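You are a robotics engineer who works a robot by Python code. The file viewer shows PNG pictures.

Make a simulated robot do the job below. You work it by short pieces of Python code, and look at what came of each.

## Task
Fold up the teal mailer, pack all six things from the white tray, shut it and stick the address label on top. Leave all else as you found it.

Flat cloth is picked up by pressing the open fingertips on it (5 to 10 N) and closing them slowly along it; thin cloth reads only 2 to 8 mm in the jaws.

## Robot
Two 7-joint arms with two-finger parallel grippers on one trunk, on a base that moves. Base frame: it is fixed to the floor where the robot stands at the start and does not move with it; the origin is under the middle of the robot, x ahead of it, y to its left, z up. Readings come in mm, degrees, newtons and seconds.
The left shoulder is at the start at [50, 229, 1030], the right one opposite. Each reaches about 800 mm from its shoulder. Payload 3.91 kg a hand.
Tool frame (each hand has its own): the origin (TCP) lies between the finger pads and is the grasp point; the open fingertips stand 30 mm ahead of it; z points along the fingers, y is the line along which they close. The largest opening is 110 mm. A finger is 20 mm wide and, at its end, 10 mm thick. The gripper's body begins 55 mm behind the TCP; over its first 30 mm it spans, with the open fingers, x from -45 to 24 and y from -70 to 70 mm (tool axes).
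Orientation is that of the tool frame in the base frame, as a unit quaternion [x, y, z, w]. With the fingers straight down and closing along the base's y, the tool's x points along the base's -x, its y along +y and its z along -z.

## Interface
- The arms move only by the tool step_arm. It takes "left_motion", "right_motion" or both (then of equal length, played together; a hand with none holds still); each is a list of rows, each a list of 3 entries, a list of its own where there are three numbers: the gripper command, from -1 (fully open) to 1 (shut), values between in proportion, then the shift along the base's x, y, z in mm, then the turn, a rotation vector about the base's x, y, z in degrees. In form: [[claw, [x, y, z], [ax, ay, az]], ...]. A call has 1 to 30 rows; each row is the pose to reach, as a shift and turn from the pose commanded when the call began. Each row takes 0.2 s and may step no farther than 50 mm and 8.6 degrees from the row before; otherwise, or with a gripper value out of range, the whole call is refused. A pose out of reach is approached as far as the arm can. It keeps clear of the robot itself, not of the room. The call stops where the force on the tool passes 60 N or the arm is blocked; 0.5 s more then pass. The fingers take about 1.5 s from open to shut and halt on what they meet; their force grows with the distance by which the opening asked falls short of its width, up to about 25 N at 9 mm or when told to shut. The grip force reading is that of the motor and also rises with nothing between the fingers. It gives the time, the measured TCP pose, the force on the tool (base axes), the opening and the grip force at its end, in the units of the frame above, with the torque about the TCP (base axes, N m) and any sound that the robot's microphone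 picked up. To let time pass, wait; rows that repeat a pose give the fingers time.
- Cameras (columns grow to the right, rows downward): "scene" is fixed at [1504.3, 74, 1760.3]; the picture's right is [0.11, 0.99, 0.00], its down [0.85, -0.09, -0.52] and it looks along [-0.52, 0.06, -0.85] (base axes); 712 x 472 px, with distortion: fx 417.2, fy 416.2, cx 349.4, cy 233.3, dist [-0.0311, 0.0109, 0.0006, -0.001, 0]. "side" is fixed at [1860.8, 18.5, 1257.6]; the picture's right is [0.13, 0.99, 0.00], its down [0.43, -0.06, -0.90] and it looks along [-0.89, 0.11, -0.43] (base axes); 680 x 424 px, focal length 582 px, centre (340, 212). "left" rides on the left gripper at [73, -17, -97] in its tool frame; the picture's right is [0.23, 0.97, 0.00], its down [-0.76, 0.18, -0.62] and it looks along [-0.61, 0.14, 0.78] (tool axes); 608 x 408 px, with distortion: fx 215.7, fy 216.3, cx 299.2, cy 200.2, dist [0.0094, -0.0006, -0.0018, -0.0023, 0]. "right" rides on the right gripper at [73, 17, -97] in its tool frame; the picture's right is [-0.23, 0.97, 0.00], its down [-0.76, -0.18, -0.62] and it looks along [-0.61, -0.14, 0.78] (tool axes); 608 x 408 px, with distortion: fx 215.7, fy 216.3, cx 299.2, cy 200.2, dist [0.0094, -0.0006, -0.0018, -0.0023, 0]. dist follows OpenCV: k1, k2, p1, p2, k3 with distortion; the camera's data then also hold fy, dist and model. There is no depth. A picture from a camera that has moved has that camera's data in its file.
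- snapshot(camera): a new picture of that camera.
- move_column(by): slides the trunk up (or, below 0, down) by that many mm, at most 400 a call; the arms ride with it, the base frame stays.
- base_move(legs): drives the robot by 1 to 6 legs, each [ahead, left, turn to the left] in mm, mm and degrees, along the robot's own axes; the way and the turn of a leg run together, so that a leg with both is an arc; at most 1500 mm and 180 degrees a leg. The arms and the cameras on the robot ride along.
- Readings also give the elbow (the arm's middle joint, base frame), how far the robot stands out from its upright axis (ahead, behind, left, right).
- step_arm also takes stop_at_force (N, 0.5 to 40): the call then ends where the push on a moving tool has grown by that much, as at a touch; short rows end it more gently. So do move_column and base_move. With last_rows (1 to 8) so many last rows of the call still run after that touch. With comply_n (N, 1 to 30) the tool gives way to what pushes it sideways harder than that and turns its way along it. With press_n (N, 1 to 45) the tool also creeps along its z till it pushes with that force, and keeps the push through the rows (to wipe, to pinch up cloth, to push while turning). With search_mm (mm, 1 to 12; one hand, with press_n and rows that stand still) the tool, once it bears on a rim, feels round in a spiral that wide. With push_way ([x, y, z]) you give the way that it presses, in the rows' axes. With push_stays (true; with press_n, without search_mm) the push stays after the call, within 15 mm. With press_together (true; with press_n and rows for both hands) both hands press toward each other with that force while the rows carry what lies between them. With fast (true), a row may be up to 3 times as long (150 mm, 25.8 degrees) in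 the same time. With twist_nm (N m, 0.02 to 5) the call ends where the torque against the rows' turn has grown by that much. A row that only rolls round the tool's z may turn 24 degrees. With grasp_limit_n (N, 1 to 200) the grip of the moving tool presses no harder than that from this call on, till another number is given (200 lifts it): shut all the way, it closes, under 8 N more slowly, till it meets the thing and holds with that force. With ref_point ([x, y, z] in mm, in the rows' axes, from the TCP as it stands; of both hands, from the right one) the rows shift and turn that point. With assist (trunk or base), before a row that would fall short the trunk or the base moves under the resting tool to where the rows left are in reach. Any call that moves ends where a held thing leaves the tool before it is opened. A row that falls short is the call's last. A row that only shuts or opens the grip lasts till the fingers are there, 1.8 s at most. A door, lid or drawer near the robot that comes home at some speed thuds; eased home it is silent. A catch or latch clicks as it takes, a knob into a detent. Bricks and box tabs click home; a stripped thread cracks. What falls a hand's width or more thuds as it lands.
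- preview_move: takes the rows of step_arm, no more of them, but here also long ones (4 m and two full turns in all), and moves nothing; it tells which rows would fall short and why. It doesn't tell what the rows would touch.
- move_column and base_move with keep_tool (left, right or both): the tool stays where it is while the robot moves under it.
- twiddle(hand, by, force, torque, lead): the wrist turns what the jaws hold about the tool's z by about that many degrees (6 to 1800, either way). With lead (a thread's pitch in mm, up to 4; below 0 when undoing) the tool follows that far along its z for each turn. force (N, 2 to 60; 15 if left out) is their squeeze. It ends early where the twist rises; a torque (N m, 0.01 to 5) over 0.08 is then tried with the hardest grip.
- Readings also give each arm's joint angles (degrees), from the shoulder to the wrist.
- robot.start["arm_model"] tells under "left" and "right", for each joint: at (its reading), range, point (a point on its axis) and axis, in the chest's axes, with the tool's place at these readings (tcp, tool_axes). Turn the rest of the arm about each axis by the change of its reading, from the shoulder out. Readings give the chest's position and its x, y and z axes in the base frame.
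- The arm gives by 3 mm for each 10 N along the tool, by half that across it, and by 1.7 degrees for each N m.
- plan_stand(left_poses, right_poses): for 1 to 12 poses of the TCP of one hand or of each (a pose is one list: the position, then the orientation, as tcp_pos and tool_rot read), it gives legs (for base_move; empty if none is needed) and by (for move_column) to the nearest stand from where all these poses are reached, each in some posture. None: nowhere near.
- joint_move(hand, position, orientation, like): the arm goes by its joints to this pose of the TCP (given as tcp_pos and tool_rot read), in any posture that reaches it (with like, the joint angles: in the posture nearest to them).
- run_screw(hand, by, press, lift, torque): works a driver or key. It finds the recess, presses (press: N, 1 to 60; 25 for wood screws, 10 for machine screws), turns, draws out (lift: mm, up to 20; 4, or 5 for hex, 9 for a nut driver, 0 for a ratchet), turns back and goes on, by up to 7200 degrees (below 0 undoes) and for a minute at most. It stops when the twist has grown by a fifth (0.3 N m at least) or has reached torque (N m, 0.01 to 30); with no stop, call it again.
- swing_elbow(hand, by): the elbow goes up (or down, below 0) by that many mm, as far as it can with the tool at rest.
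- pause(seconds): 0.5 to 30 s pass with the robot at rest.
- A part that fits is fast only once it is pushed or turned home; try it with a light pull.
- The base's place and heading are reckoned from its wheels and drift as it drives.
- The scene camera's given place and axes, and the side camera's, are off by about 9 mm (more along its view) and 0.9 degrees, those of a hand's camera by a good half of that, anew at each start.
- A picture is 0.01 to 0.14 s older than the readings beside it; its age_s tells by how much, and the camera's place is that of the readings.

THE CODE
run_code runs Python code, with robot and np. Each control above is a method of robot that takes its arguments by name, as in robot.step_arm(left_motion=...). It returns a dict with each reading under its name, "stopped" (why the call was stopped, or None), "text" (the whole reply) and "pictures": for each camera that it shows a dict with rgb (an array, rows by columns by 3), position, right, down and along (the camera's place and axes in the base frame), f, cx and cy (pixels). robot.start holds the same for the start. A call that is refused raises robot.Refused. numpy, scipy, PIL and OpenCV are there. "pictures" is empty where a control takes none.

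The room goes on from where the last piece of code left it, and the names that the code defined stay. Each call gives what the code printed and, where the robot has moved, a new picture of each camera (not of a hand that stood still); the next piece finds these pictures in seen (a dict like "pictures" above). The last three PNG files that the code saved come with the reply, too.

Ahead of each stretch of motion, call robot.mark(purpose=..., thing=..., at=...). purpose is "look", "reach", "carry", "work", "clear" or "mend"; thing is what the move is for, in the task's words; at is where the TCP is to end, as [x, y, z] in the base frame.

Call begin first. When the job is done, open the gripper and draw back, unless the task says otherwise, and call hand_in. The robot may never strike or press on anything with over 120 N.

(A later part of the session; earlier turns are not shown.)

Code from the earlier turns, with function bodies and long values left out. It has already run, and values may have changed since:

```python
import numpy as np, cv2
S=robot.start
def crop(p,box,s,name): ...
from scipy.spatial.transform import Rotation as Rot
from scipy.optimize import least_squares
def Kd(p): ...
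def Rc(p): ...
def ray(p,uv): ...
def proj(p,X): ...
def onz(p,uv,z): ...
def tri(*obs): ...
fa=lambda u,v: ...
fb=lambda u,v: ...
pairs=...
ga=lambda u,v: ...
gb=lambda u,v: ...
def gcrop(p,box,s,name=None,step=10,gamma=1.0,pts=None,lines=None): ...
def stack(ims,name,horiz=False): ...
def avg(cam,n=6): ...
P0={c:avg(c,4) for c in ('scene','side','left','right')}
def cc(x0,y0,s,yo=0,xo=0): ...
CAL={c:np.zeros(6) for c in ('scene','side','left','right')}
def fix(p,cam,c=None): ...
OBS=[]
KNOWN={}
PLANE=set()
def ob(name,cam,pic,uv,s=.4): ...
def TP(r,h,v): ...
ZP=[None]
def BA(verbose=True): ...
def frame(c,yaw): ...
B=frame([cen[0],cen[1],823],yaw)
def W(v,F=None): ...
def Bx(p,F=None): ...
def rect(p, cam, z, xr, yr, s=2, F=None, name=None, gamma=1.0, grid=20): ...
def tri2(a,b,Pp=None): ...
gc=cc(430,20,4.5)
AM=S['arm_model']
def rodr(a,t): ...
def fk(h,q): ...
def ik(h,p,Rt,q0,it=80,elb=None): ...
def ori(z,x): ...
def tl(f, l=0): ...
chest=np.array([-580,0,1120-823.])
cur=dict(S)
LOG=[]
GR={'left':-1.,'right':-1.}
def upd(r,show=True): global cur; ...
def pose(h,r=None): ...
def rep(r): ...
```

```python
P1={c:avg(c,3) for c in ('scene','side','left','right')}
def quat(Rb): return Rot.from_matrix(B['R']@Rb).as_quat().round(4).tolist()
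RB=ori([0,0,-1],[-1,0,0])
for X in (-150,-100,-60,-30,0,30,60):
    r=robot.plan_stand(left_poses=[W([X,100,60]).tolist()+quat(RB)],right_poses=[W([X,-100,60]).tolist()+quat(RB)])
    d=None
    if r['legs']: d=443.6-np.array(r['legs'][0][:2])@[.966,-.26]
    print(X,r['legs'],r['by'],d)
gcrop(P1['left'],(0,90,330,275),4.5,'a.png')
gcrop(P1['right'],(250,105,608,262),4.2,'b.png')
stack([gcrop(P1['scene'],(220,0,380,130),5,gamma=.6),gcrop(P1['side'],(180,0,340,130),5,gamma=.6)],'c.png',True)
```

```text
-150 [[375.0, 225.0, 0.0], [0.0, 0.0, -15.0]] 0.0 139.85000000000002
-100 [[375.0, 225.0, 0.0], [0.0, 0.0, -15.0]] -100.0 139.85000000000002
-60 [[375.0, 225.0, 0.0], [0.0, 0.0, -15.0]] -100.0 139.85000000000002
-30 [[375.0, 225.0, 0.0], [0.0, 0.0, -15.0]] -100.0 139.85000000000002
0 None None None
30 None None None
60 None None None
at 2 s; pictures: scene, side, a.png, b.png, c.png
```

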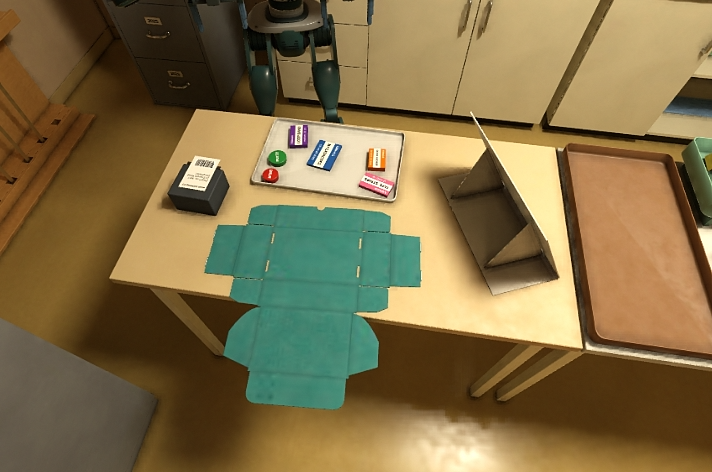

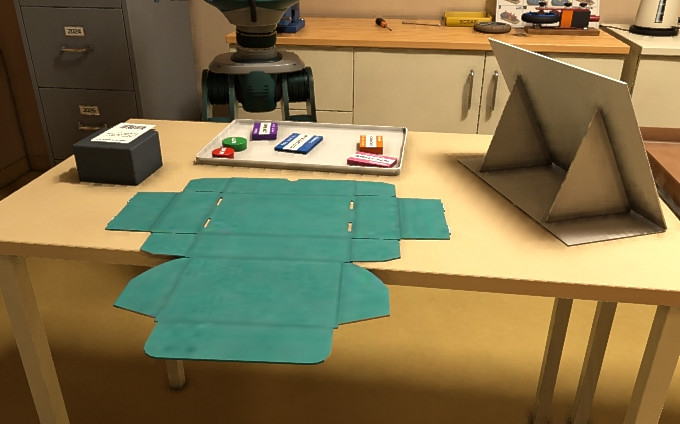

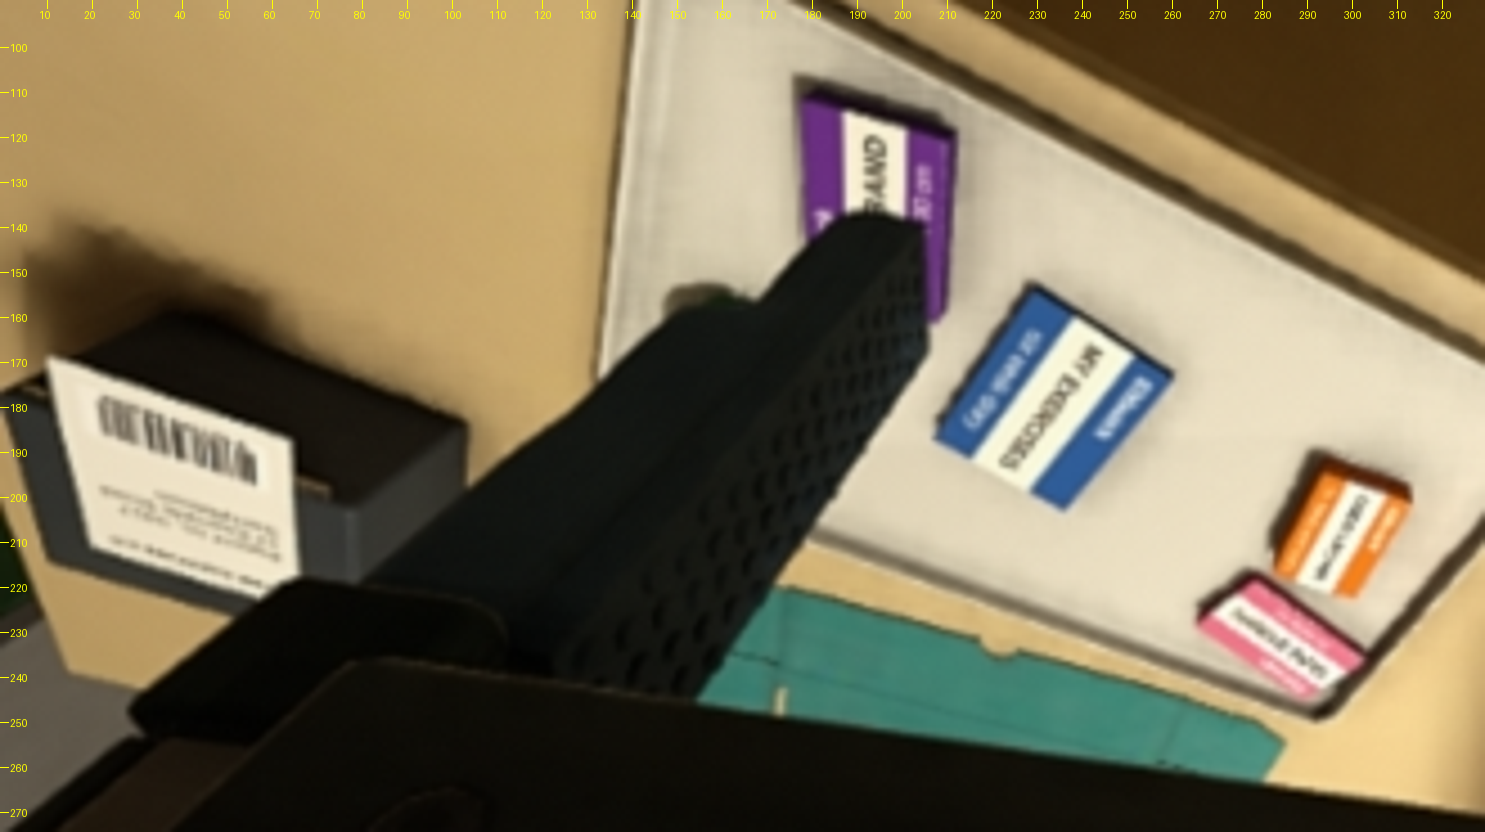

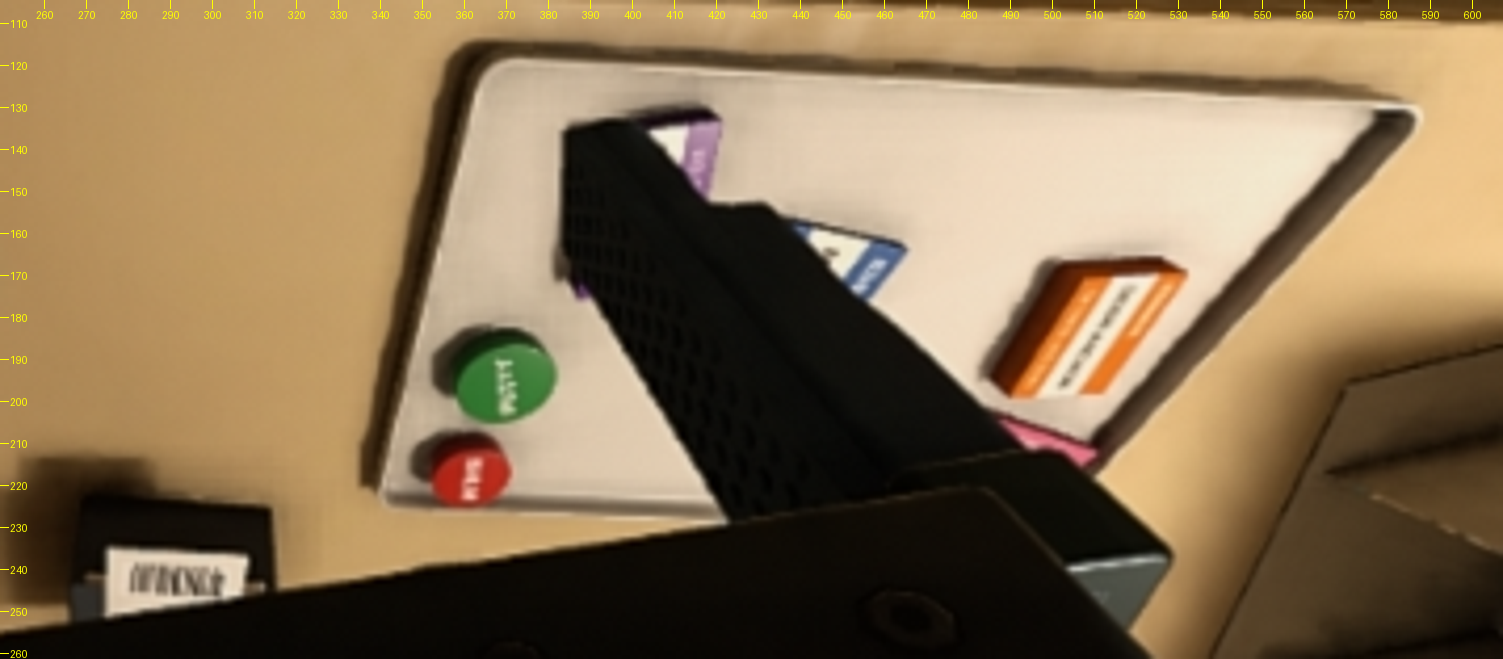

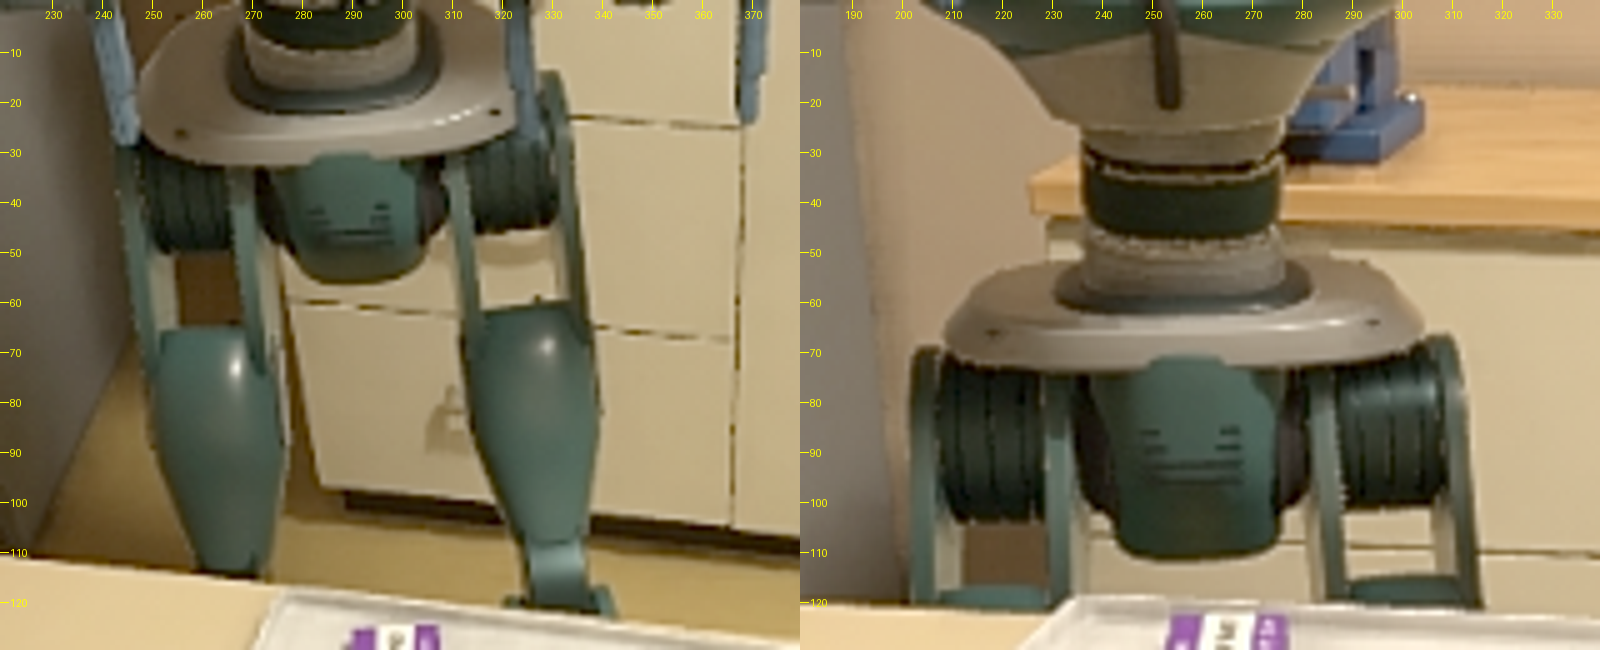

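```python
l1=cc(0,90,4.5);r1=cc(250,105,4.2)
for n,uv in {'b1':(1075,317),'b2':(1135,356),'b3':(971,457),'b4':(1029,491),'o1':(1347,478),'o2':(1385,490),'o3':(1297,584),'o4':(1333,592),'p1':(843,110),'p2':(907,125),'notch':(1000,658),
 'label_nr':(47,356),'label_nl':(293,440),'label_fr':(91,546)}.items(): ob(n,'left',P1['left'],l1(*uv),.5)
for n,uv in {'b2':(872,241),'o1':(1113,275),'o2':(1155,273),'o3':(1039,396),'o4':(1079,395),'p2':(689,124),'label_nr':(106,546),'label_nl':(249,555)}.items(): ob(n,'right',P1['right'],r1(*uv),.5)
ls=cc(155,145,9);ld=cc(65,112,8,693)
for n,a,b in [('label_nr',(362,94),(452,776)),('label_nl',(592,132),(731,799)),('label_fr',(207,375),(203,922)),('label_fl',(448,418),(510,942))]:
    ob(n,'scene',P0['scene'],ls(*a),.5);ob(n,'side',P0['side'],ld(*b),.6)
PT,zb=BA()
for k in PT:
    if k.startswith(('label','slot','inner','notch','table')): print(k,PT[k],Bx(PT[k]))
a=cc(220,0,5);b=cc(180,0,5,0,800)
for k,(u,v) in {'screwR':((181,133),(993,332)),'screwL':((495,112),(1373,323)),'vent':((381,208),(1229,431)),'kneeR':((205,327),(980,590)),'kneeL':((525,304),(1402,578))}.items():
    print(k,*tri2(a(*u),b(*v),P1))
```

```text
out b1 side [ 1.2 -0.1]
rms 0.5151213188199018 zplane 824.6578683321628
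scene [2.23, -2.6, -8.07, -0.44, 0.32, -0.11]
side [-0.97, 0.01, 2.73, 0.3, -0.32, 0.13]
left [0.62, -2.31, 6.77, -0.03, 0.13, 0.01]
right [2.43, 2.77, 6.46, -0.07, -0.08, -0.05]
innerL_far [1095.2  291.2  824.7] [ 70.3 272.    1.7]
innerL_near [953.2 318.2 824.8] [-74.2 272.6   1.8]
innerR_far [ 996.1 -243.3  824.7] [  70.6 -271.6    1.7]
innerR_near [ 854.  -218.   824.5] [ -73.6 -272.7    1.5]
label_fl [ 792.3 -235.5  897.2] [-131.2 -301.2   74.2]
label_fr [ 766.2 -309.9  896.4] [-143.2 -379.2   73.4]
label_nl [ 681.9 -201.4  895.1] [-245.9 -287.9   72.1]
label_nr [ 657.8 -274.1  895.8] [-256.3 -363.7   72.8]
notch [836.   63.7 824.5] [-142.9    0.9    1.5]
slotL1 [955.  158.4 824.7] [-43.2 115.8   1.7]
slotL2 [1036.1  143.4  824.6] [ 39.3 115.9   1.6]
slotR1 [912.5 -69.9 824.8] [ -43.2 -116.4    1.8]
slotR2 [993.8 -85.6 824.6] [  39.6 -117.     1.6]
tableC [ 373.  -320.5  818.9] [-527.8 -461.4   -4.1]
screwR [  -0.3 -116.7  868. ] [0.9, 0.9]
screwL [  2.7 118.8 868.8] [0.6, 0.6]
vent [ 18.   25.3 806.7] [0.7, 0.7]
kneeR [   3.9 -133.8  704.2] [5.9, 5.9]
kneeL [  5.5 132.2 703.9] [0.3, 0.3]
at 2 s; pictures: none, as the robot has not moved
```

```python
cen=np.mean([PT[k] for k in('slotL1','slotL2','slotR1','slotR2')],0)
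B=frame([cen[0],cen[1],823],-10.54);B0=dict(B)
def leg_to(xy,hd):
    x,y,h=cur['robot x, y, heading'];t=hd-h;d=np.array(xy)-[x,y]
    a=np.radians(h+t/2);k=1 if abs(t)<1e-3 else np.sin(np.radians(t/2))/np.radians(t/2)
    return [float((np.cos(a)*d[0]+np.sin(a)*d[1])/k),float((-np.sin(a)*d[0]+np.cos(a)*d[1])/k),float(t)]
tg=W([-572,-10,0])[:2];L=leg_to(tg,-10.54);print(tg,L)
robot.mark(purpose='reach',thing='teal mailer',at=W([-150,175,315]).round().tolist())
r=upd(robot.base_move(legs=[L]));print(cur['robot x, y, heading'],Bx(cur['chest position']))
```

```text
[410.2 131.4] [394.8647258701806, 168.95983166763898, -10.34]
t 9.1 stopped: stopped in leg 1: the robot was blocked (the scanner: something stands in the base's way); the commanded pose is now the measured one
  left box [-203.8  176.4  317.3] z [0.0, 0.0, -1.0] x [-1.0, -0.04, 0.0] F [-0.2  0.6 -0.5] w 109.8 gf 0.1 elb [-343.  407.  378.] q [98, 42, -68, 103, -78, 115, -115]
  right box [-227.4 -168.   310.4] z [0.0, 0.0, -1.0] x [-1.0, -0.04, 0.0] F [ 0.1 -0.6  0. ] w 109.9 gf 0.0 elb [-308. -426.  368.] q [95, 40, -64, 111, -75, 115, -105]
  > chest position: [361.8, 126.6, 1159.9]
  > stops so far: 1
  > stopped in leg 1: the robot was blocked (the scanner: something stands in the base's way); the commanded pose is now the measured one
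[362.4, 125.9, -8.4] [-618.7  -23.6  336.9]
at 9 s; pictures: scene, right, left, side
```

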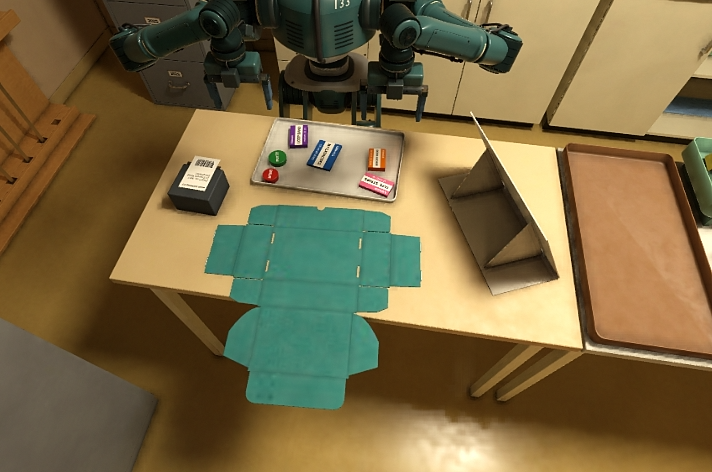

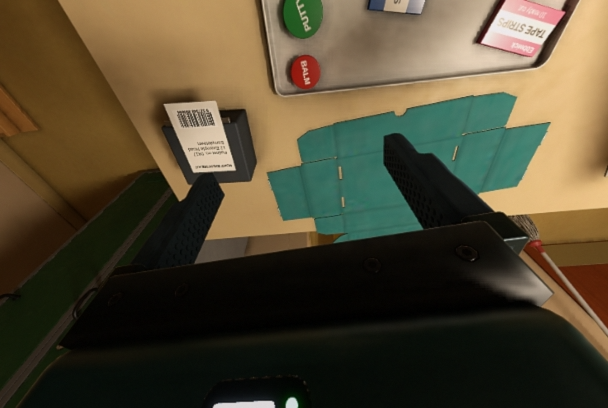

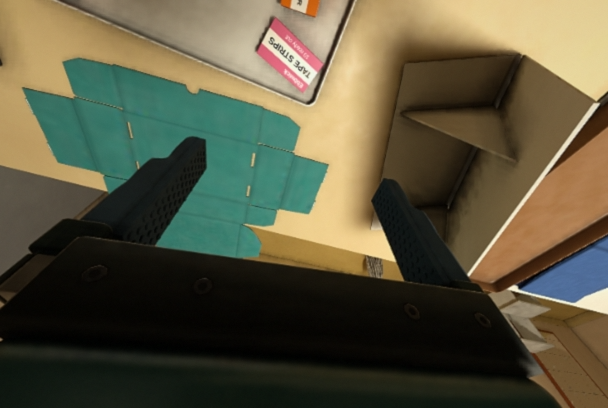

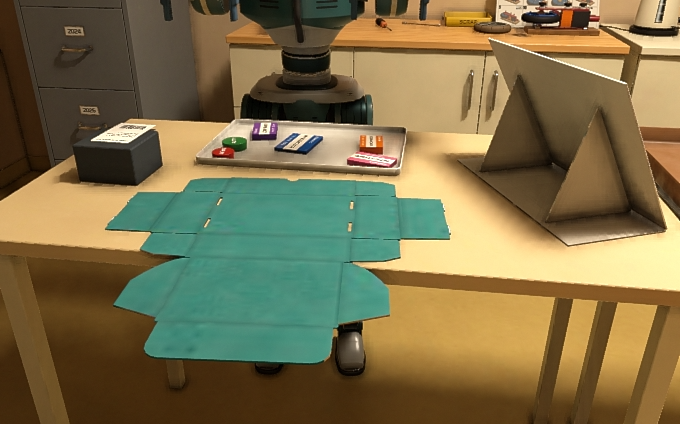

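```python
P2={c:avg(c,3) for c in ('scene','side','left','right')};S2=dict(cur)
gcrop(P2['left'],(10,50,340,240),4.6,'a.png',pts=proj(fix(P2['left'],'left'),[PT[k] for k in PLANE]))
gcrop(P2['right'],(255,80,565,245),4.9,'b.png',pts=proj(fix(P2['right'],'right'),[PT[k] for k in PLANE]))
gcrop(P2['right'],(150,85,270,195),10,'c.png',gamma=.7)
```

```text
at 9 s; pictures: a.png, b.png, c.png
```

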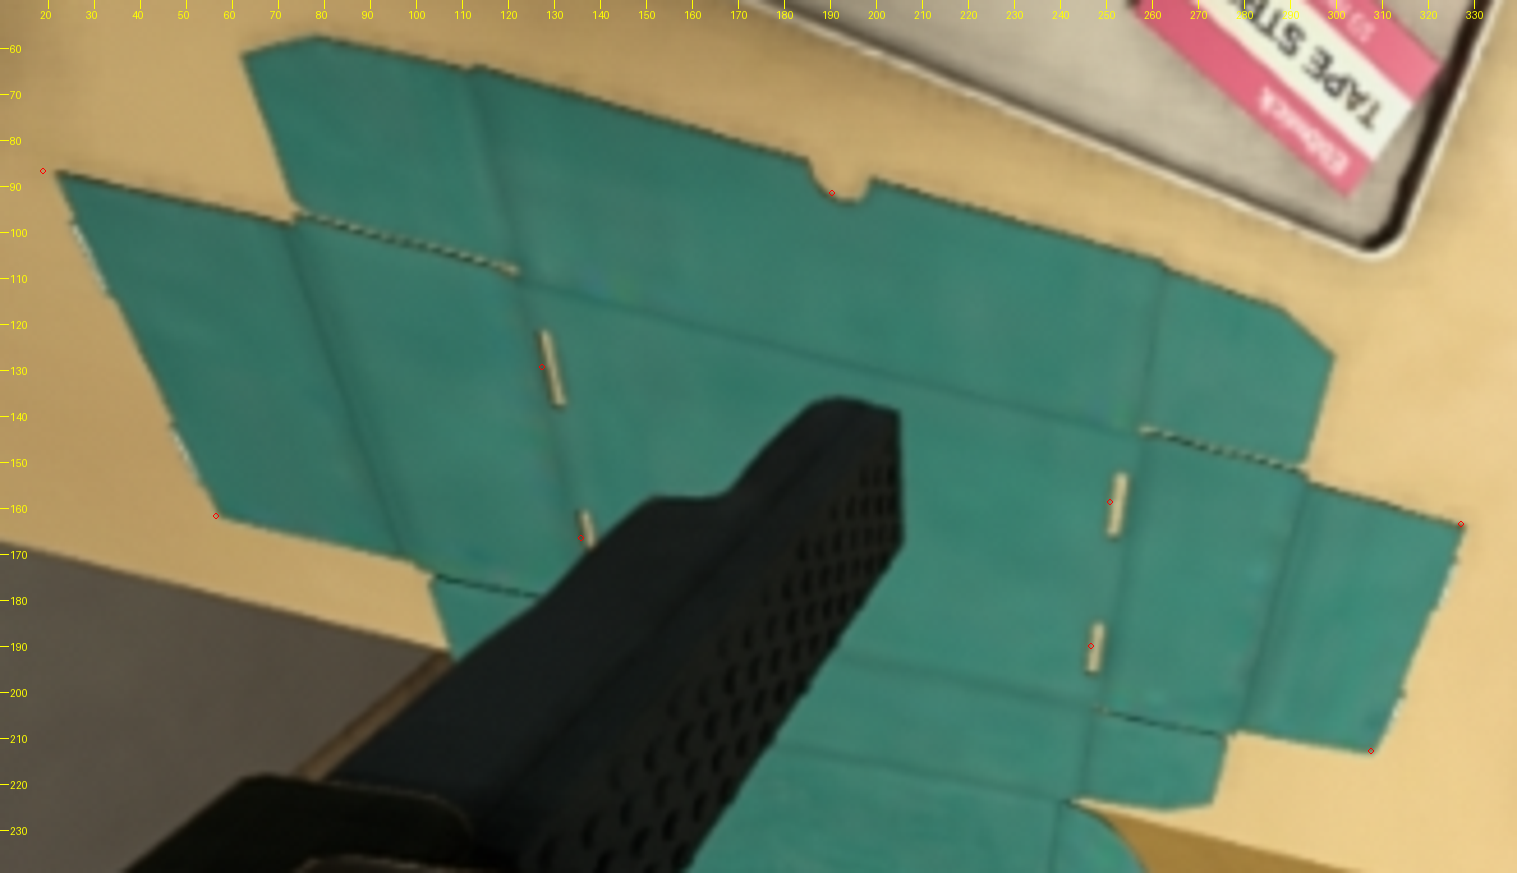

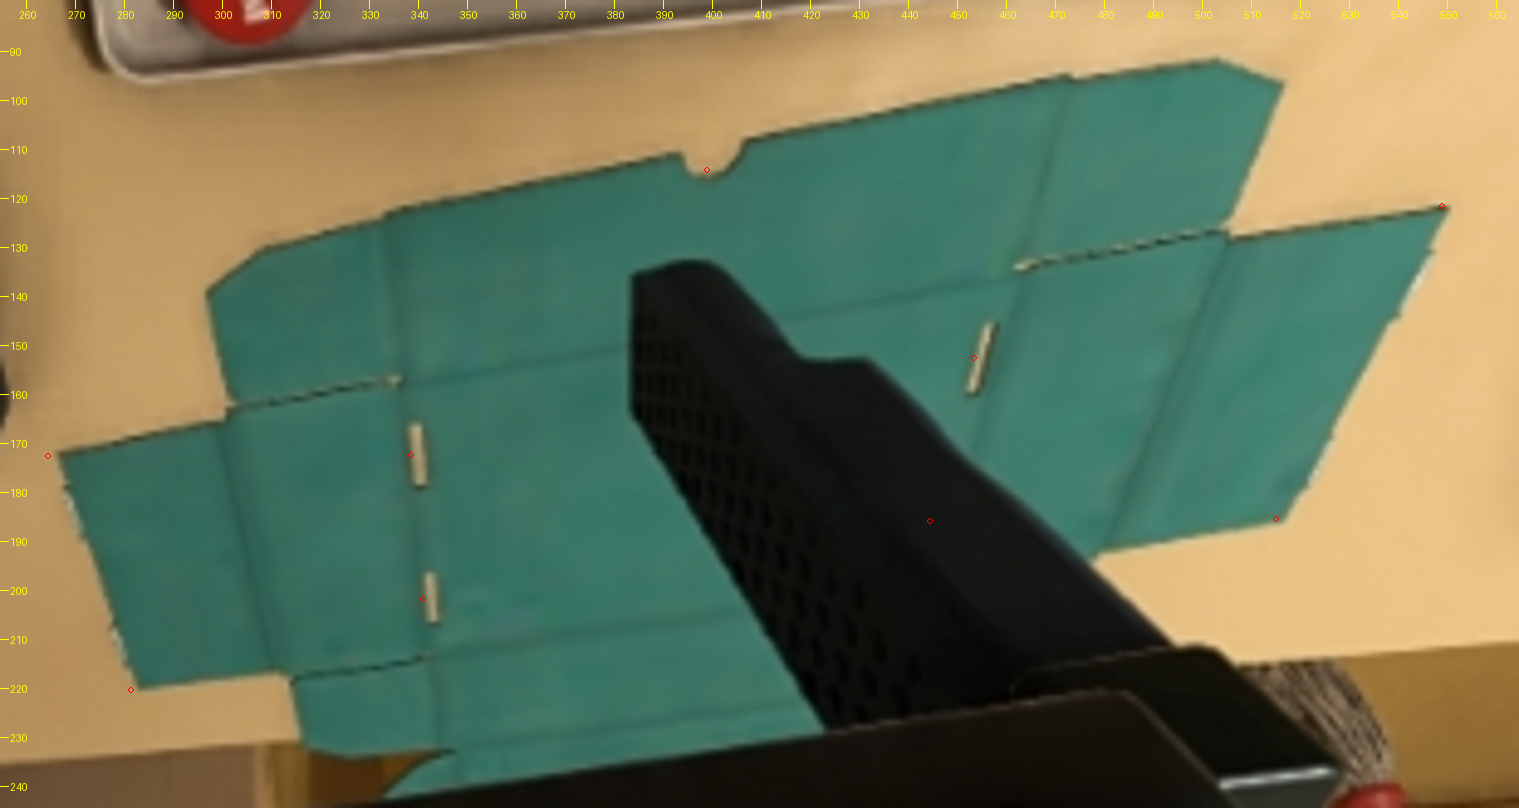

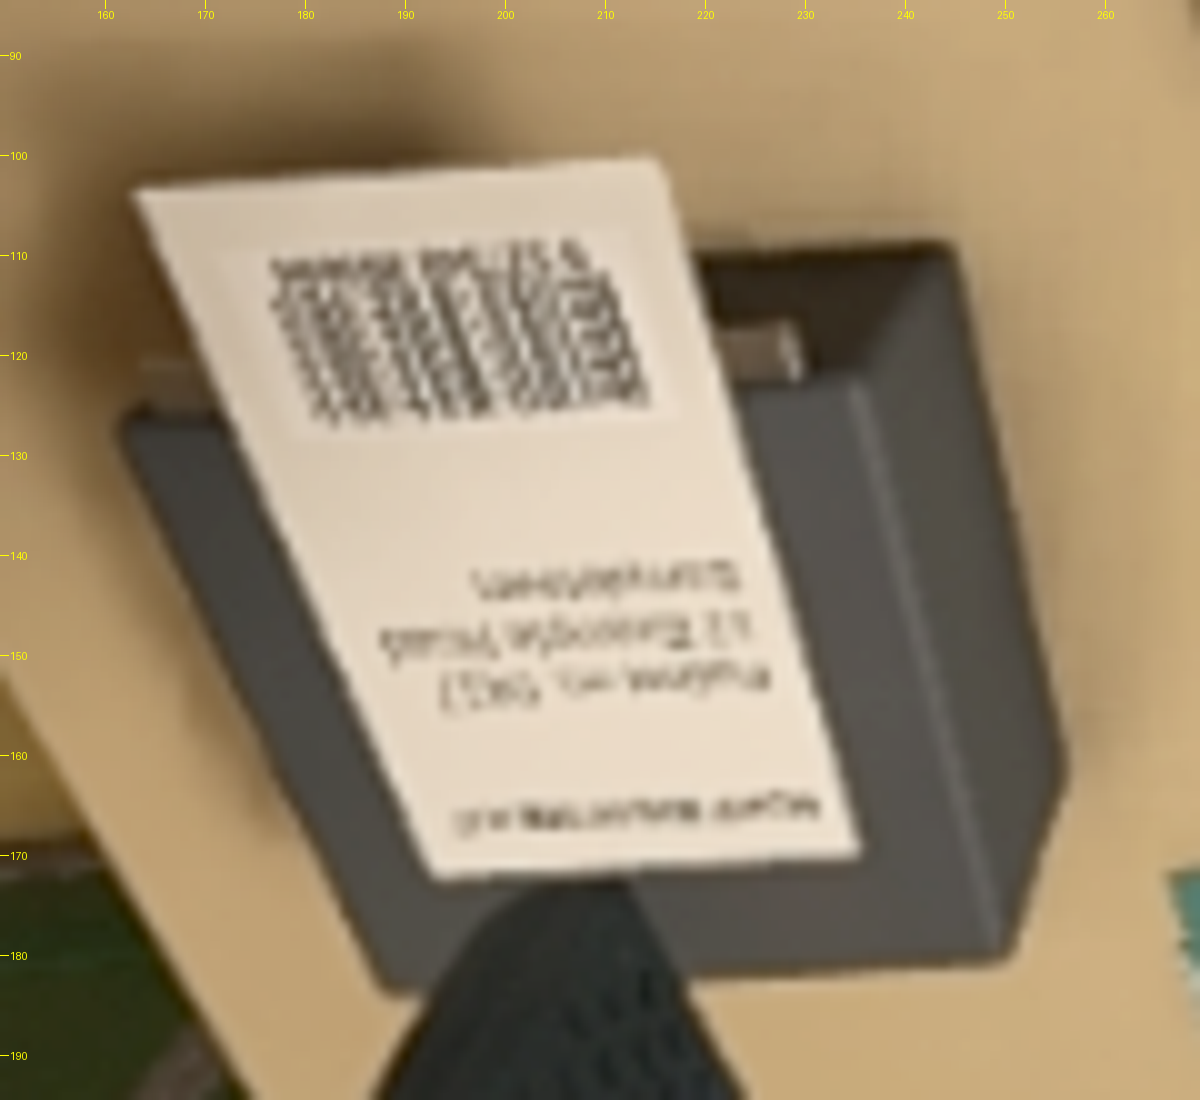

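```python
EP=[1];OBE=[0]*len(OBS);KEP={n:0 for n in KNOWN};ET={0:np.zeros(3)}
def ob(name,cam,pic,uv,s=.4):
    OBS.append((name,cam,{k:v for k,v in pic.items() if k!='rgb'},np.array(uv,float),s));OBE.append(EP[0])
PIV=np.array([400.,100,0])
def etr(e,X,vec=False):
    R=rodr([0,0,1],np.radians(e[2]))
    return R@X if vec else R@(X-PIV)+PIV+[e[0],e[1],0]
def BA(verbose=True):
    cams=list(CAL);names=sorted({o[0] for o in OBS});eps=sorted(set(OBE)-{EP[0]})
    X0=[KNOWN[n][0] if n in KNOWN else tri(*[(fix(o[2],o[1]),o[3]) for o in OBS if o[0]==n])[0] for n in names]
    idx={n:i for i,n in enumerate(names)};groups={}
    for o,e in zip(OBS,OBE): groups.setdefault((o[1],tuple(np.round(o[2]['position'],1)),tuple(o[2]['along']),e if o[1] in('left','right') else -1),[]).append(o)
    k0=25+3*len(eps)
    def res(x,show=False):
        C={c:x[6*i:6*i+6] for i,c in enumerate(cams)};z=x[24];X=x[k0:].reshape(-1,3);r=[]
        E={e:x[25+3*i:28+3*i] for i,e in enumerate(eps)}
        for e in eps: r+=list(E[e]/[8,8,1])
        for c in cams:
            k=1.2 if c in('scene','side') else .55
            r+=list(C[c]/(k*np.array([5,5,9,.6,.6,.6])))
        for key,g in groups.items():
            q=fix(g[0][2],g[0][1],C[g[0][1]])
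            if key[3] in E:
                q['position']=etr(E[key[3]],q['position'])
                for a in('right','down','along'): q[a]=etr(E[key[3]],q[a],True)
            uv=proj(q,X[[idx[o[0]] for o in g]])
            for o,u in zip(g,uv):
                e=(u-o[3])/o[4];r+=list(e)
                if show and np.abs(e).max()>2.5: print('  out',o[0],o[1],u-o[3])
        for n,(Xk,s) in KNOWN.items():
            if n in idx:
                e=KEP.get(n,EP[0]);r+=list((X[idx[n]]-(etr(E[e],Xk) if e in E else Xk))/s)
        for n in PLANE: r.append((X[idx[n],2]-z)/.7)
        if ZP[0] is not None: r.append((z-ZP[0])/.4)
        return np.array(r)
    x0=np.r_[np.concatenate([CAL[c] for c in cams]),825,np.zeros(3*len(eps)),np.ravel(X0)]
    s=least_squares(res,x0,loss='soft_l1',f_scale=1.5,x_scale='jac',max_nfev=40)
    for i,c in enumerate(cams): CAL[c]=s.x[6*i:6*i+6]
    if verbose:
        res(s.x,True);print('rms',np.sqrt(np.mean(s.fun**2)),'zplane',s.x[24],'E',np.round(s.x[25:k0],2).tolist())
        for c in cams: print(c,np.round(CAL[c],2).tolist())
    return dict(zip(names,s.x[k0:].reshape(-1,3))),s.x[24]
l2=cc(10,50,4.6);r2=cc(255,80,4.9);r3=cc(150,85,10)
for n,uv in {'innerR_near':(56,172),'innerR_far':(219,518),'innerL_near':(1466,526),'innerL_far':(1374,753),'slotR1':(552,369),'slotL1':(1117,505),'slotL2':(1096,648)}.items(): ob(n,'left',P2['left'],l2(*uv),.35)
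for n,uv in {'innerR_near':(57,453),'innerR_far':(138,690),'innerL_near':(1450,207),'innerL_far':(1284,521),'slotR1':(417,455),'slotR2':(431,598),'slotL1':(981,359)}.items(): ob(n,'right',P2['right'],r2(*uv),.35)
for n,uv in {'label_nr':(131,190),'label_nl':(659,157),'label_fr':(434,881),'label_fl':(863,856)}.items(): ob(n,'right',P2['right'],r3(*uv),.35)
for n,a,b in [('earR',(242,55),(205,293)),('earR2',(318,36),(263,248)),('earL',(1336,355),(1285,85)),('earL2',(1283,309),(1220,59)),('nR',(809,159),(682,153)),('nL',(871,178),(746,139))]:
    ob(n,'left',P2['left'],l2(*a),.4);ob(n,'right',P2['right'],r2(*b),.4);PLANE.add(n)
PT,zb=BA()
cen=np.mean([PT[k] for k in('slotL1','slotL2','slotR1','slotR2')],0)
dy=(PT['innerL_far']+PT['innerL_near']-PT['innerR_far']-PT['innerR_near']);yaw=np.degrees(np.arctan2(-dy[0],dy[1]))
B=frame([cen[0],cen[1],zb-1.6],yaw);print(B)
for k in PT:
    if k.startswith(('label','slot','inner','n','table','ear')): print(k,PT[k],Bx(PT[k]))
rect(P2['left'],'left',1.6,(-170,200),(-290,290),2.6,name='a.png')
rect(P2['right'],'right',1.6,(-170,200),(-290,290),2.6,name='b.png')
```

```text
out b1 side [ 1.2 -0.1]
  out o2 right [1.5 0. ]
rms 0.5534407306161759 zplane 823.6088180139991 E [3.04, 1.1, 0.17]
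scene [5.75, -2.59, -9.21, -0.33, 0.38, -0.02]
side [3.35, 1.72, 0.5, 0.29, -0.21, 0.15]
left [0.23, -2.2, 6.92, -0.07, 0.1, 0.11]
right [3.23, 2.62, 5.18, -0.03, 0.12, 0.02]
{'c': array([976.1,  38.9, 822. ]), 'R': array([[ 1. ,  0.2,  0. ],
       [-0.2,  1. , -0. ],
       [-0. ,  0. ,  1. ]]), 'yaw': np.float64(-10.497328202932888)}
earL [881.4 254.3 823.7] [-132.4  194.6    1.7]
earL2 [864.  231.9 823.8] [-145.4  169.4    1.7]
earR [ 810.6 -126.8  823.6] [-132.6 -193.1    1.6]
earR2 [802.5 -98.6 823.3] [-145.6 -166.8    1.3]
innerL_far [1097.2  293.7  823.8] [ 72.6 272.6   1.8]
innerL_near [954.5 320.7 823.9] [-72.6 273.1   1.9]
innerR_far [ 997.9 -242.2  824.1] [  72.6 -272.4    2. ]
innerR_near [ 855.1 -216.1  823. ] [ -72.6 -272.8    1. ]
label_fl [ 795.  -234.2  896.9] [-128.3 -301.5   74.9]
label_fr [ 771.4 -307.4  897. ] [-138.2 -377.8   75. ]
label_nl [ 686.6 -199.8  895.2] [-241.2 -287.5   73.2]
label_nr [ 662.7 -272.4  896.1] [-251.4 -363.2   74.1]
nL [830.1  78.1 823.4] [-150.8   11.9    1.4]
nR [826.1  56.3 823.2] [-150.6  -10.2    1.2]
notch [838.8  65.7 823.8] [-139.9    1.4    1.8]
slotL1 [956.6 160.9 823.7] [-41.4 116.4   1.7]
slotL2 [1038.   145.8  823.6] [ 41.4 116.4   1.6]
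slotR1 [914.2 -67.8 823.5] [ -41.5 -116.1    1.5]
slotR2 [995.7 -83.3 823.5] [  41.5 -116.6    1.5]
tableC [ 376.6 -320.2  819.2] [-524.1 -462.3   -2.9]
at 9 s; pictures: a.png, b.png
```

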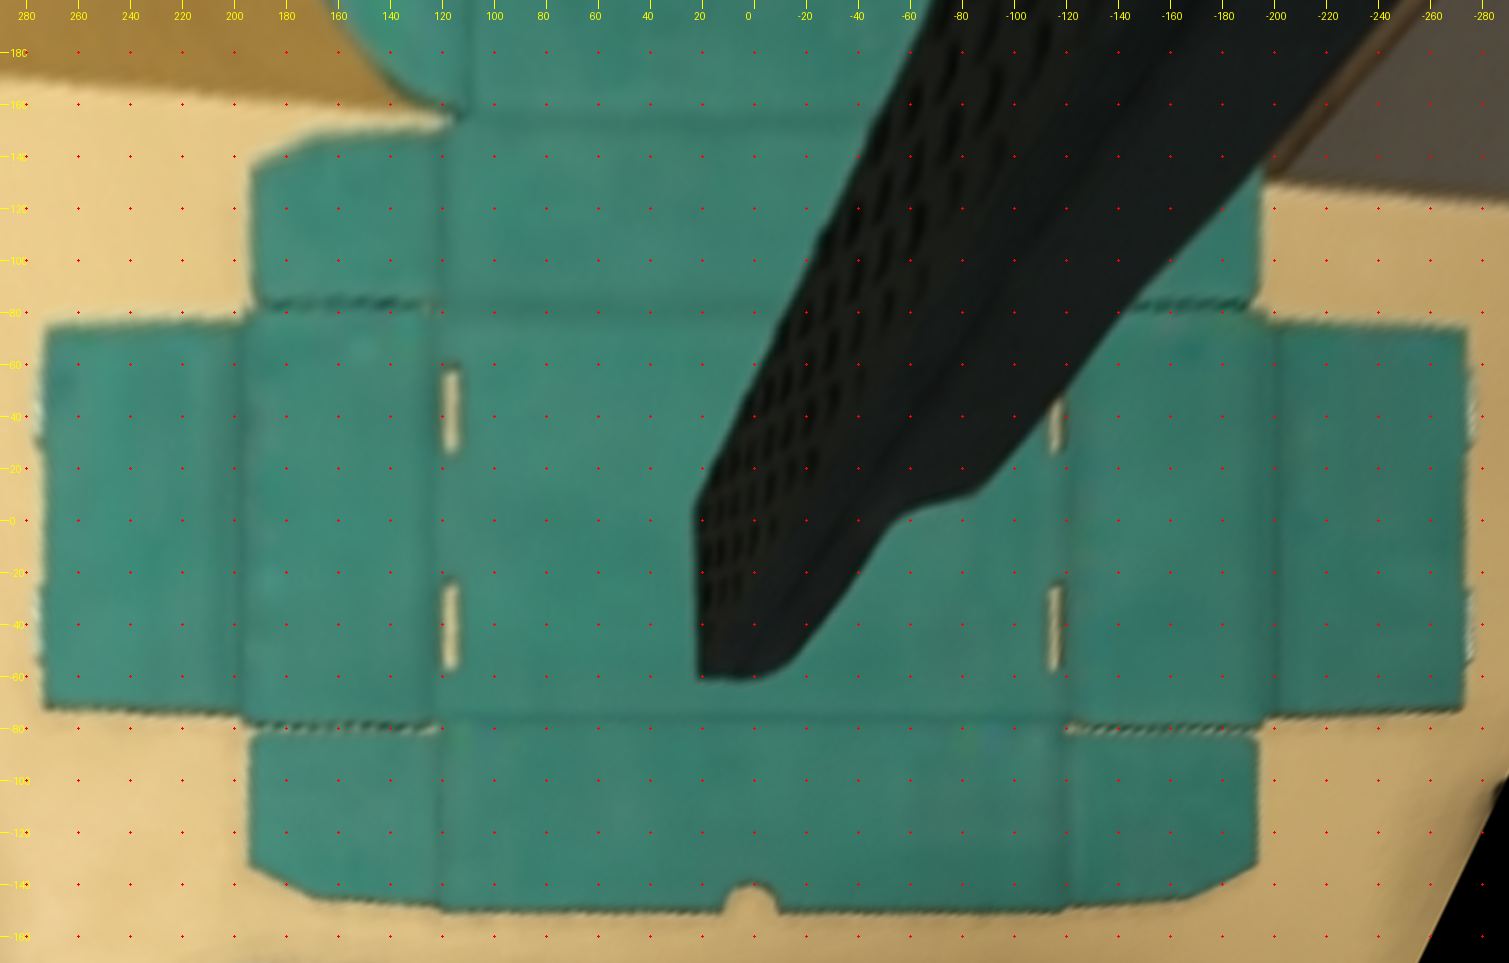

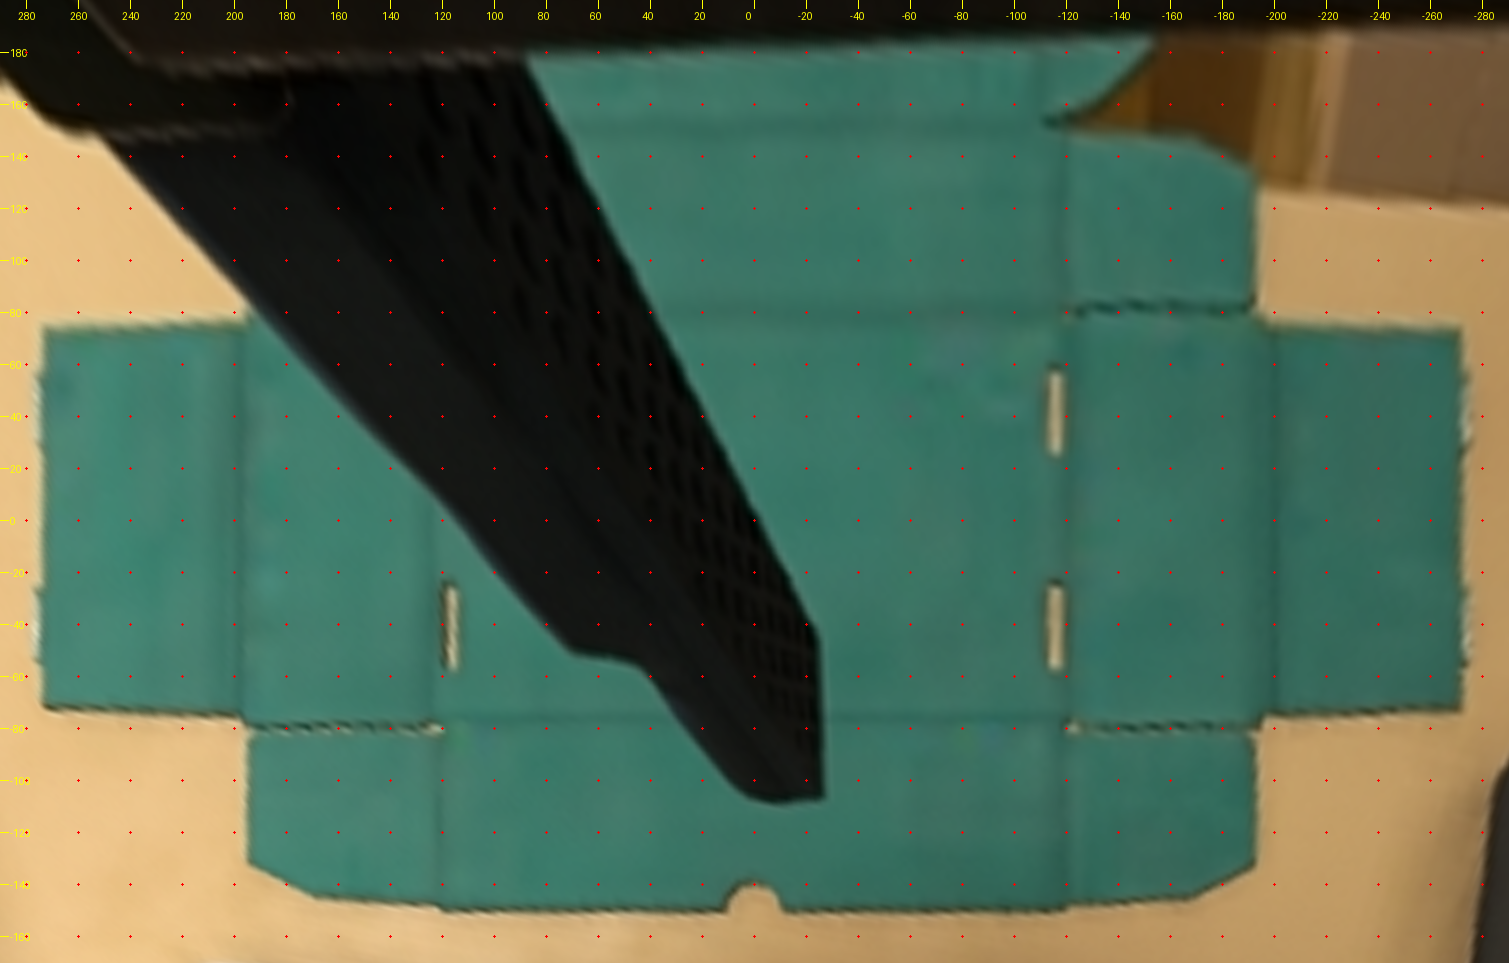

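```python
from scipy.ndimage import gaussian_filter1d
def gv(w): return float(np.clip(1-2*w/110,-1,1))
def HO(f=0,l=0,yaw=0):
    # cam-back hand, yawed about z, fingers leaning f deg to +X and l deg to +Y
    Rz=rodr([0,0,1],np.radians(yaw));R0=Rz@ori([0,0,-1],[-1,0,0]);z=tl(f,l);z/=np.linalg.norm(z)
    ax=np.cross([0,0,-1],z);n=np.linalg.norm(ax)
    return (rodr(ax,np.arcsin(n)) if n>1e-9 else np.eye(3))@R0
def tip(p,R,off=(0,0,30)): return np.array(p,float)-R@np.array(off,float)
CMD={'left':None,'right':None}
def start_pose(h):
    p,R=pose(h);return Bx(p),B['R'].T@R
def plan(wps,v=40,w=7.5,smooth=1.0,ease=True,starts=None):
    # wps: {hand:[(pos,R,grip),...]} equal length; returns per-hand list of (pos,R,grip)
    hs=list(wps);n=len(wps[hs[0]]);full={}
    for h in hs:
        p,R=(starts or {}).get(h) or start_pose(h);L=[(p,R,GR[h])]
        for wp in wps[h]:
            wp=tuple(wp)+(None,)*(3-len(wp));L.append(tuple(L[-1][i] if wp[i] is None else (np.array(wp[i],float) if i<2 else wp[i]) for i in range(3)))
        full[h]=L
    vs=v if np.ndim(v) else [v]*n
    dur=[max(max(np.linalg.norm(full[h][i+1][0]-full[h][i][0])/vs[i],np.degrees(Rot.from_matrix(full[h][i+1][1]@full[h][i][1].T).magnitude())/w,.05) for h in hs) for i in range(n)]
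    T=np.r_[0,np.cumsum(dur)];N=max(1,int(np.ceil(T[-1]+(1.5 if ease else 0))))
    if ease and N>=3:
        sp=np.ones(N);sp[0]=.5;sp[-1]=.35;sp[-2]=.75;ts=np.cumsum(sp)/sp.sum()*T[-1]
    else: ts=np.arange(1,N+1)/N*T[-1]
    out={}
    for h in hs:
        L=full[h];rows=[]
        def at(t):
            t=np.clip(t,0,T[-1]);i=min(np.searchsorted(T,t,side='right')-1,n-1);a=(t-T[i])/dur[i]
            return L[i][0]+(L[i+1][0]-L[i][0])*a,Rot.from_rotvec(a*Rot.from_matrix(L[i+1][1]@L[i][1].T).as_rotvec()).as_matrix()@L[i][1],L[i][2]+(L[i+1][2]-L[i][2])*a
        for t in ts:
            p,R,g=at(t);d=min(smooth,t,T[-1]-t)
            if d>1e-6: p=np.mean([at(t+k*d)[0] for k in np.linspace(-1,1,7)],0)
            rows.append((p,R,g))
        out[h]=rows
    return out
def torows(h,seq,base=None):
    p0,R0=base or start_pose(h)
    return [[float(np.clip(g,-1,1)),(B['R']@(p-p0)).round(2).tolist(),(B['R']@np.degrees(Rot.from_matrix(R@R0.T).as_rotvec())).round(3).tolist()] for p,R,g in seq]
def run(pl,preview=False,show=True,**kw):
    N=len(next(iter(pl.values())));r=None
    if preview:
        assert N<=30,N
        r=robot.preview_move(**{h+'_motion':torows(h,s) for h,s in pl.items()});print(N,r['text']);return r
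    k=int(np.ceil(N/30));m=int(np.ceil(N/k));base={h:None for h in pl}
    for i in range(0,N,m):
        r=robot.step_arm(**{h+'_motion':torows(h,s[i:i+m],base[h]) for h,s in pl.items()},**kw)
        for h,s in pl.items(): GR[h]=s[i:i+m][-1][2];base[h]=s[i:i+m][-1][:2]
        upd(r,show and (i+m>=N or bool(r['stopped'])))
        if r['stopped']: break
    return r
def mark(purpose,thing,p): robot.mark(purpose=purpose,thing=thing,at=W(p).round().tolist())
RL=HO(5);RR=HO(0)
pl=plan({'left':[([-70,95,220],HO(3),gv(95)),(tip([-5,60,60],RL),RL,gv(90)),(tip([-5,60,12],RL),RL,gv(90))],
         'right':[([-185,-120,200],RR,gv(60)),(tip([-166,-92,60],RR),RR,gv(30)),(tip([-166,-92,12],RR),RR,gv(30))]},v=[45,45,30])
run(pl,preview=True)
mark('reach','teal mailer',pl['left'][-1][0])
r=run(pl)
```

```text
11 every row is in reach
t 11.6 stopped: None
  left box [-7.5 58.9 41.8] z [0.09, -0.0, -1.0] x [-1.0, 0.0, -0.09] F [ 0.1  0.4 -0.2] w 89.7 gf 0.0 elb [-272.  223.  281.] q [80, 5, -93, 43, -96, 76, -143]
  right box [-164.9  -92.8   38.9] z [-0.0, -0.0, -1.0] x [-1.0, -0.0, 0.0] F [-0.2 -0.1 -0.7] w 29.6 gf 0.1 elb [-279. -362.  281.] q [80, 27, -95, 95, -100, 81, -109]
  > left joints allow a turn about the tool's z of: [30.0, -310.0]
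  > right joints allow a turn about the tool's z of: [300.0, -60.0]
  > chest position: [361.4, 124.8, 1155.5]
  > stops so far: 1
at 12 s; pictures: scene, right, left, side
```

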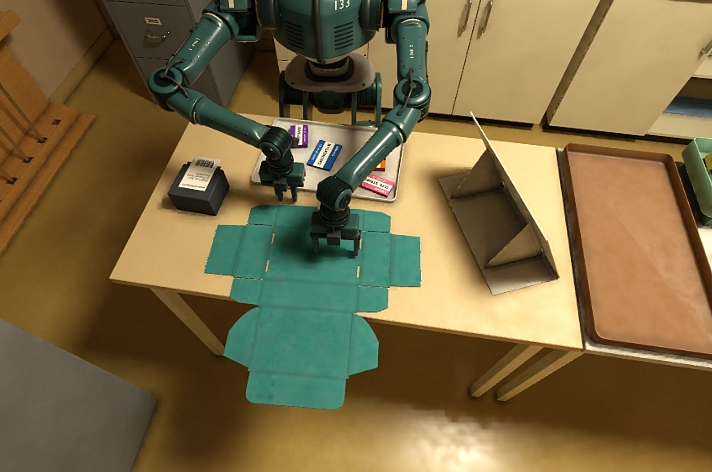

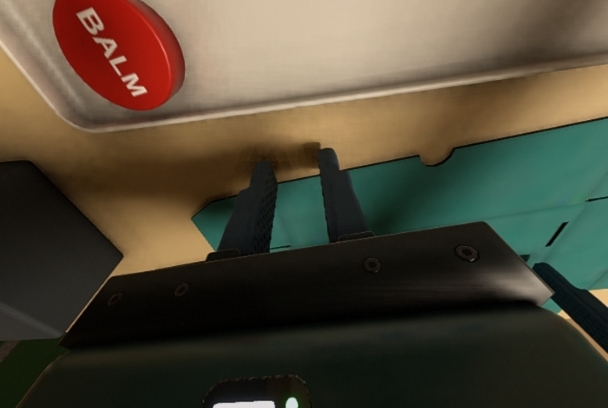

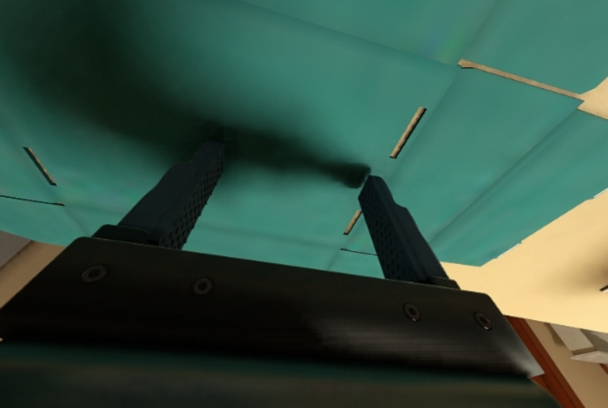

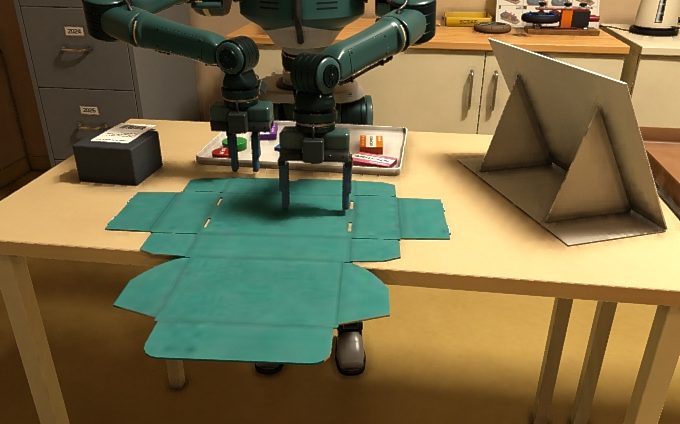

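```python
P3={c:avg(c,2) for c in ('scene','side','left','right')};S3=dict(cur)
def rel(h,steps,g=None,rot=None):
    g=GR[h] if g is None else g
    return [[float(g),(B['R']@np.array(s,float)).round(2).tolist(),[0,0,0] if rot is None else (B['R']@np.array(rot[i],float)).round(3).tolist()] for i,s in enumerate(steps)]
def step(h,steps,g=None,rot=None,show=True,**kw):
    if 'push_way' in kw: kw['push_way']=(B['R']@np.array(kw['push_way'],float)).tolist()
    r=robot.step_arm(**{h+'_motion':rel(h,steps,g,rot)},**kw)
    if g is not None: GR[h]=g
    return upd(r,show)
mark('work','teal mailer',[-8,60,30])
r=step('left',[[0,0,-5],[0,0,-9],[0,0,-10],[0,0,-10],[0,0,-10],[0,0,-10]],press_n=18,push_stays=True,push_way=[0,0,-1])
mark('reach','teal mailer',[-165,-92,29])
r=step('right',[[0,0,-4],[0,0,-7],[0,0,-9],[0,0,-10.5],[0,0,-12],[0,0,-13.5],[0,0,-15],[0,0,-16]],stop_at_force=2)
```

```text
t 13.0 stopped: None
  left box [-7.5 59.1 30.9] z [0.09, 0.0, -1.0] x [-1.0, -0.0, -0.09] F [-1.1  1.8 17.1] w 89.7 gf 0.0 elb [-275.  218.  276.] q [79, 4, -94, 41, -97, 75, -143]
  right box [-167.3  -93.    40.9] z [0.0, 0.0, -1.0] x [-1.0, -0.0, 0.0] F [-0.1 -0.1 -0.9] w 29.6 gf 0.1 elb [-279. -362.  281.] q [80, 27, -95, 95, -100, 81, -109]
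  > left_mean force: [-1.34, 1.59, 19.75]
  > left_still pressing with: 18
  > right_mean force: [-0.12, 0.0, 0.01]
  > left joints allow a turn about the tool's z of: [20.0, -320.0]
  > chest position: [358.6, 127.7, 1156.8]
  > stops so far: 1
t 15.1 stopped: stopped in row 8 (right hand): the force on the tool changed by as much as was asked; the commanded pose now lies on the row's line, as far along as the tool got
  left box [-7.6 59.1 30.9] z [0.09, 0.0, -1.0] x [-1.0, -0.0, -0.09] F [-1.2  0.6 16.3] w 89.7 gf 0.0 elb [-275.  218.  276.] q [79, 4, -94, 41, -97, 75, -143]
  right box [-168.4  -92.9   27.8] z [0.0, 0.0, -1.0] x [-1.0, -0.0, 0.0] F [-0.8 -0.1  0.8] w 29.7 gf 0.1 elb [-280. -365.  275.] q [78, 26, -96, 94, -101, 80, -109]
  > left_still pressing with: 18
  > right joints allow a turn about the tool's z of: [300.0, -60.0]
  > chest position: [358.5, 127.6, 1156.8]
  > stops so far: 1
  > stopped in row 8 (right hand): the force on the tool changed by as much as was asked; the commanded pose now lies on the row's line, as far along as the tool got
at 15 s; pictures: scene, right, left, side
```

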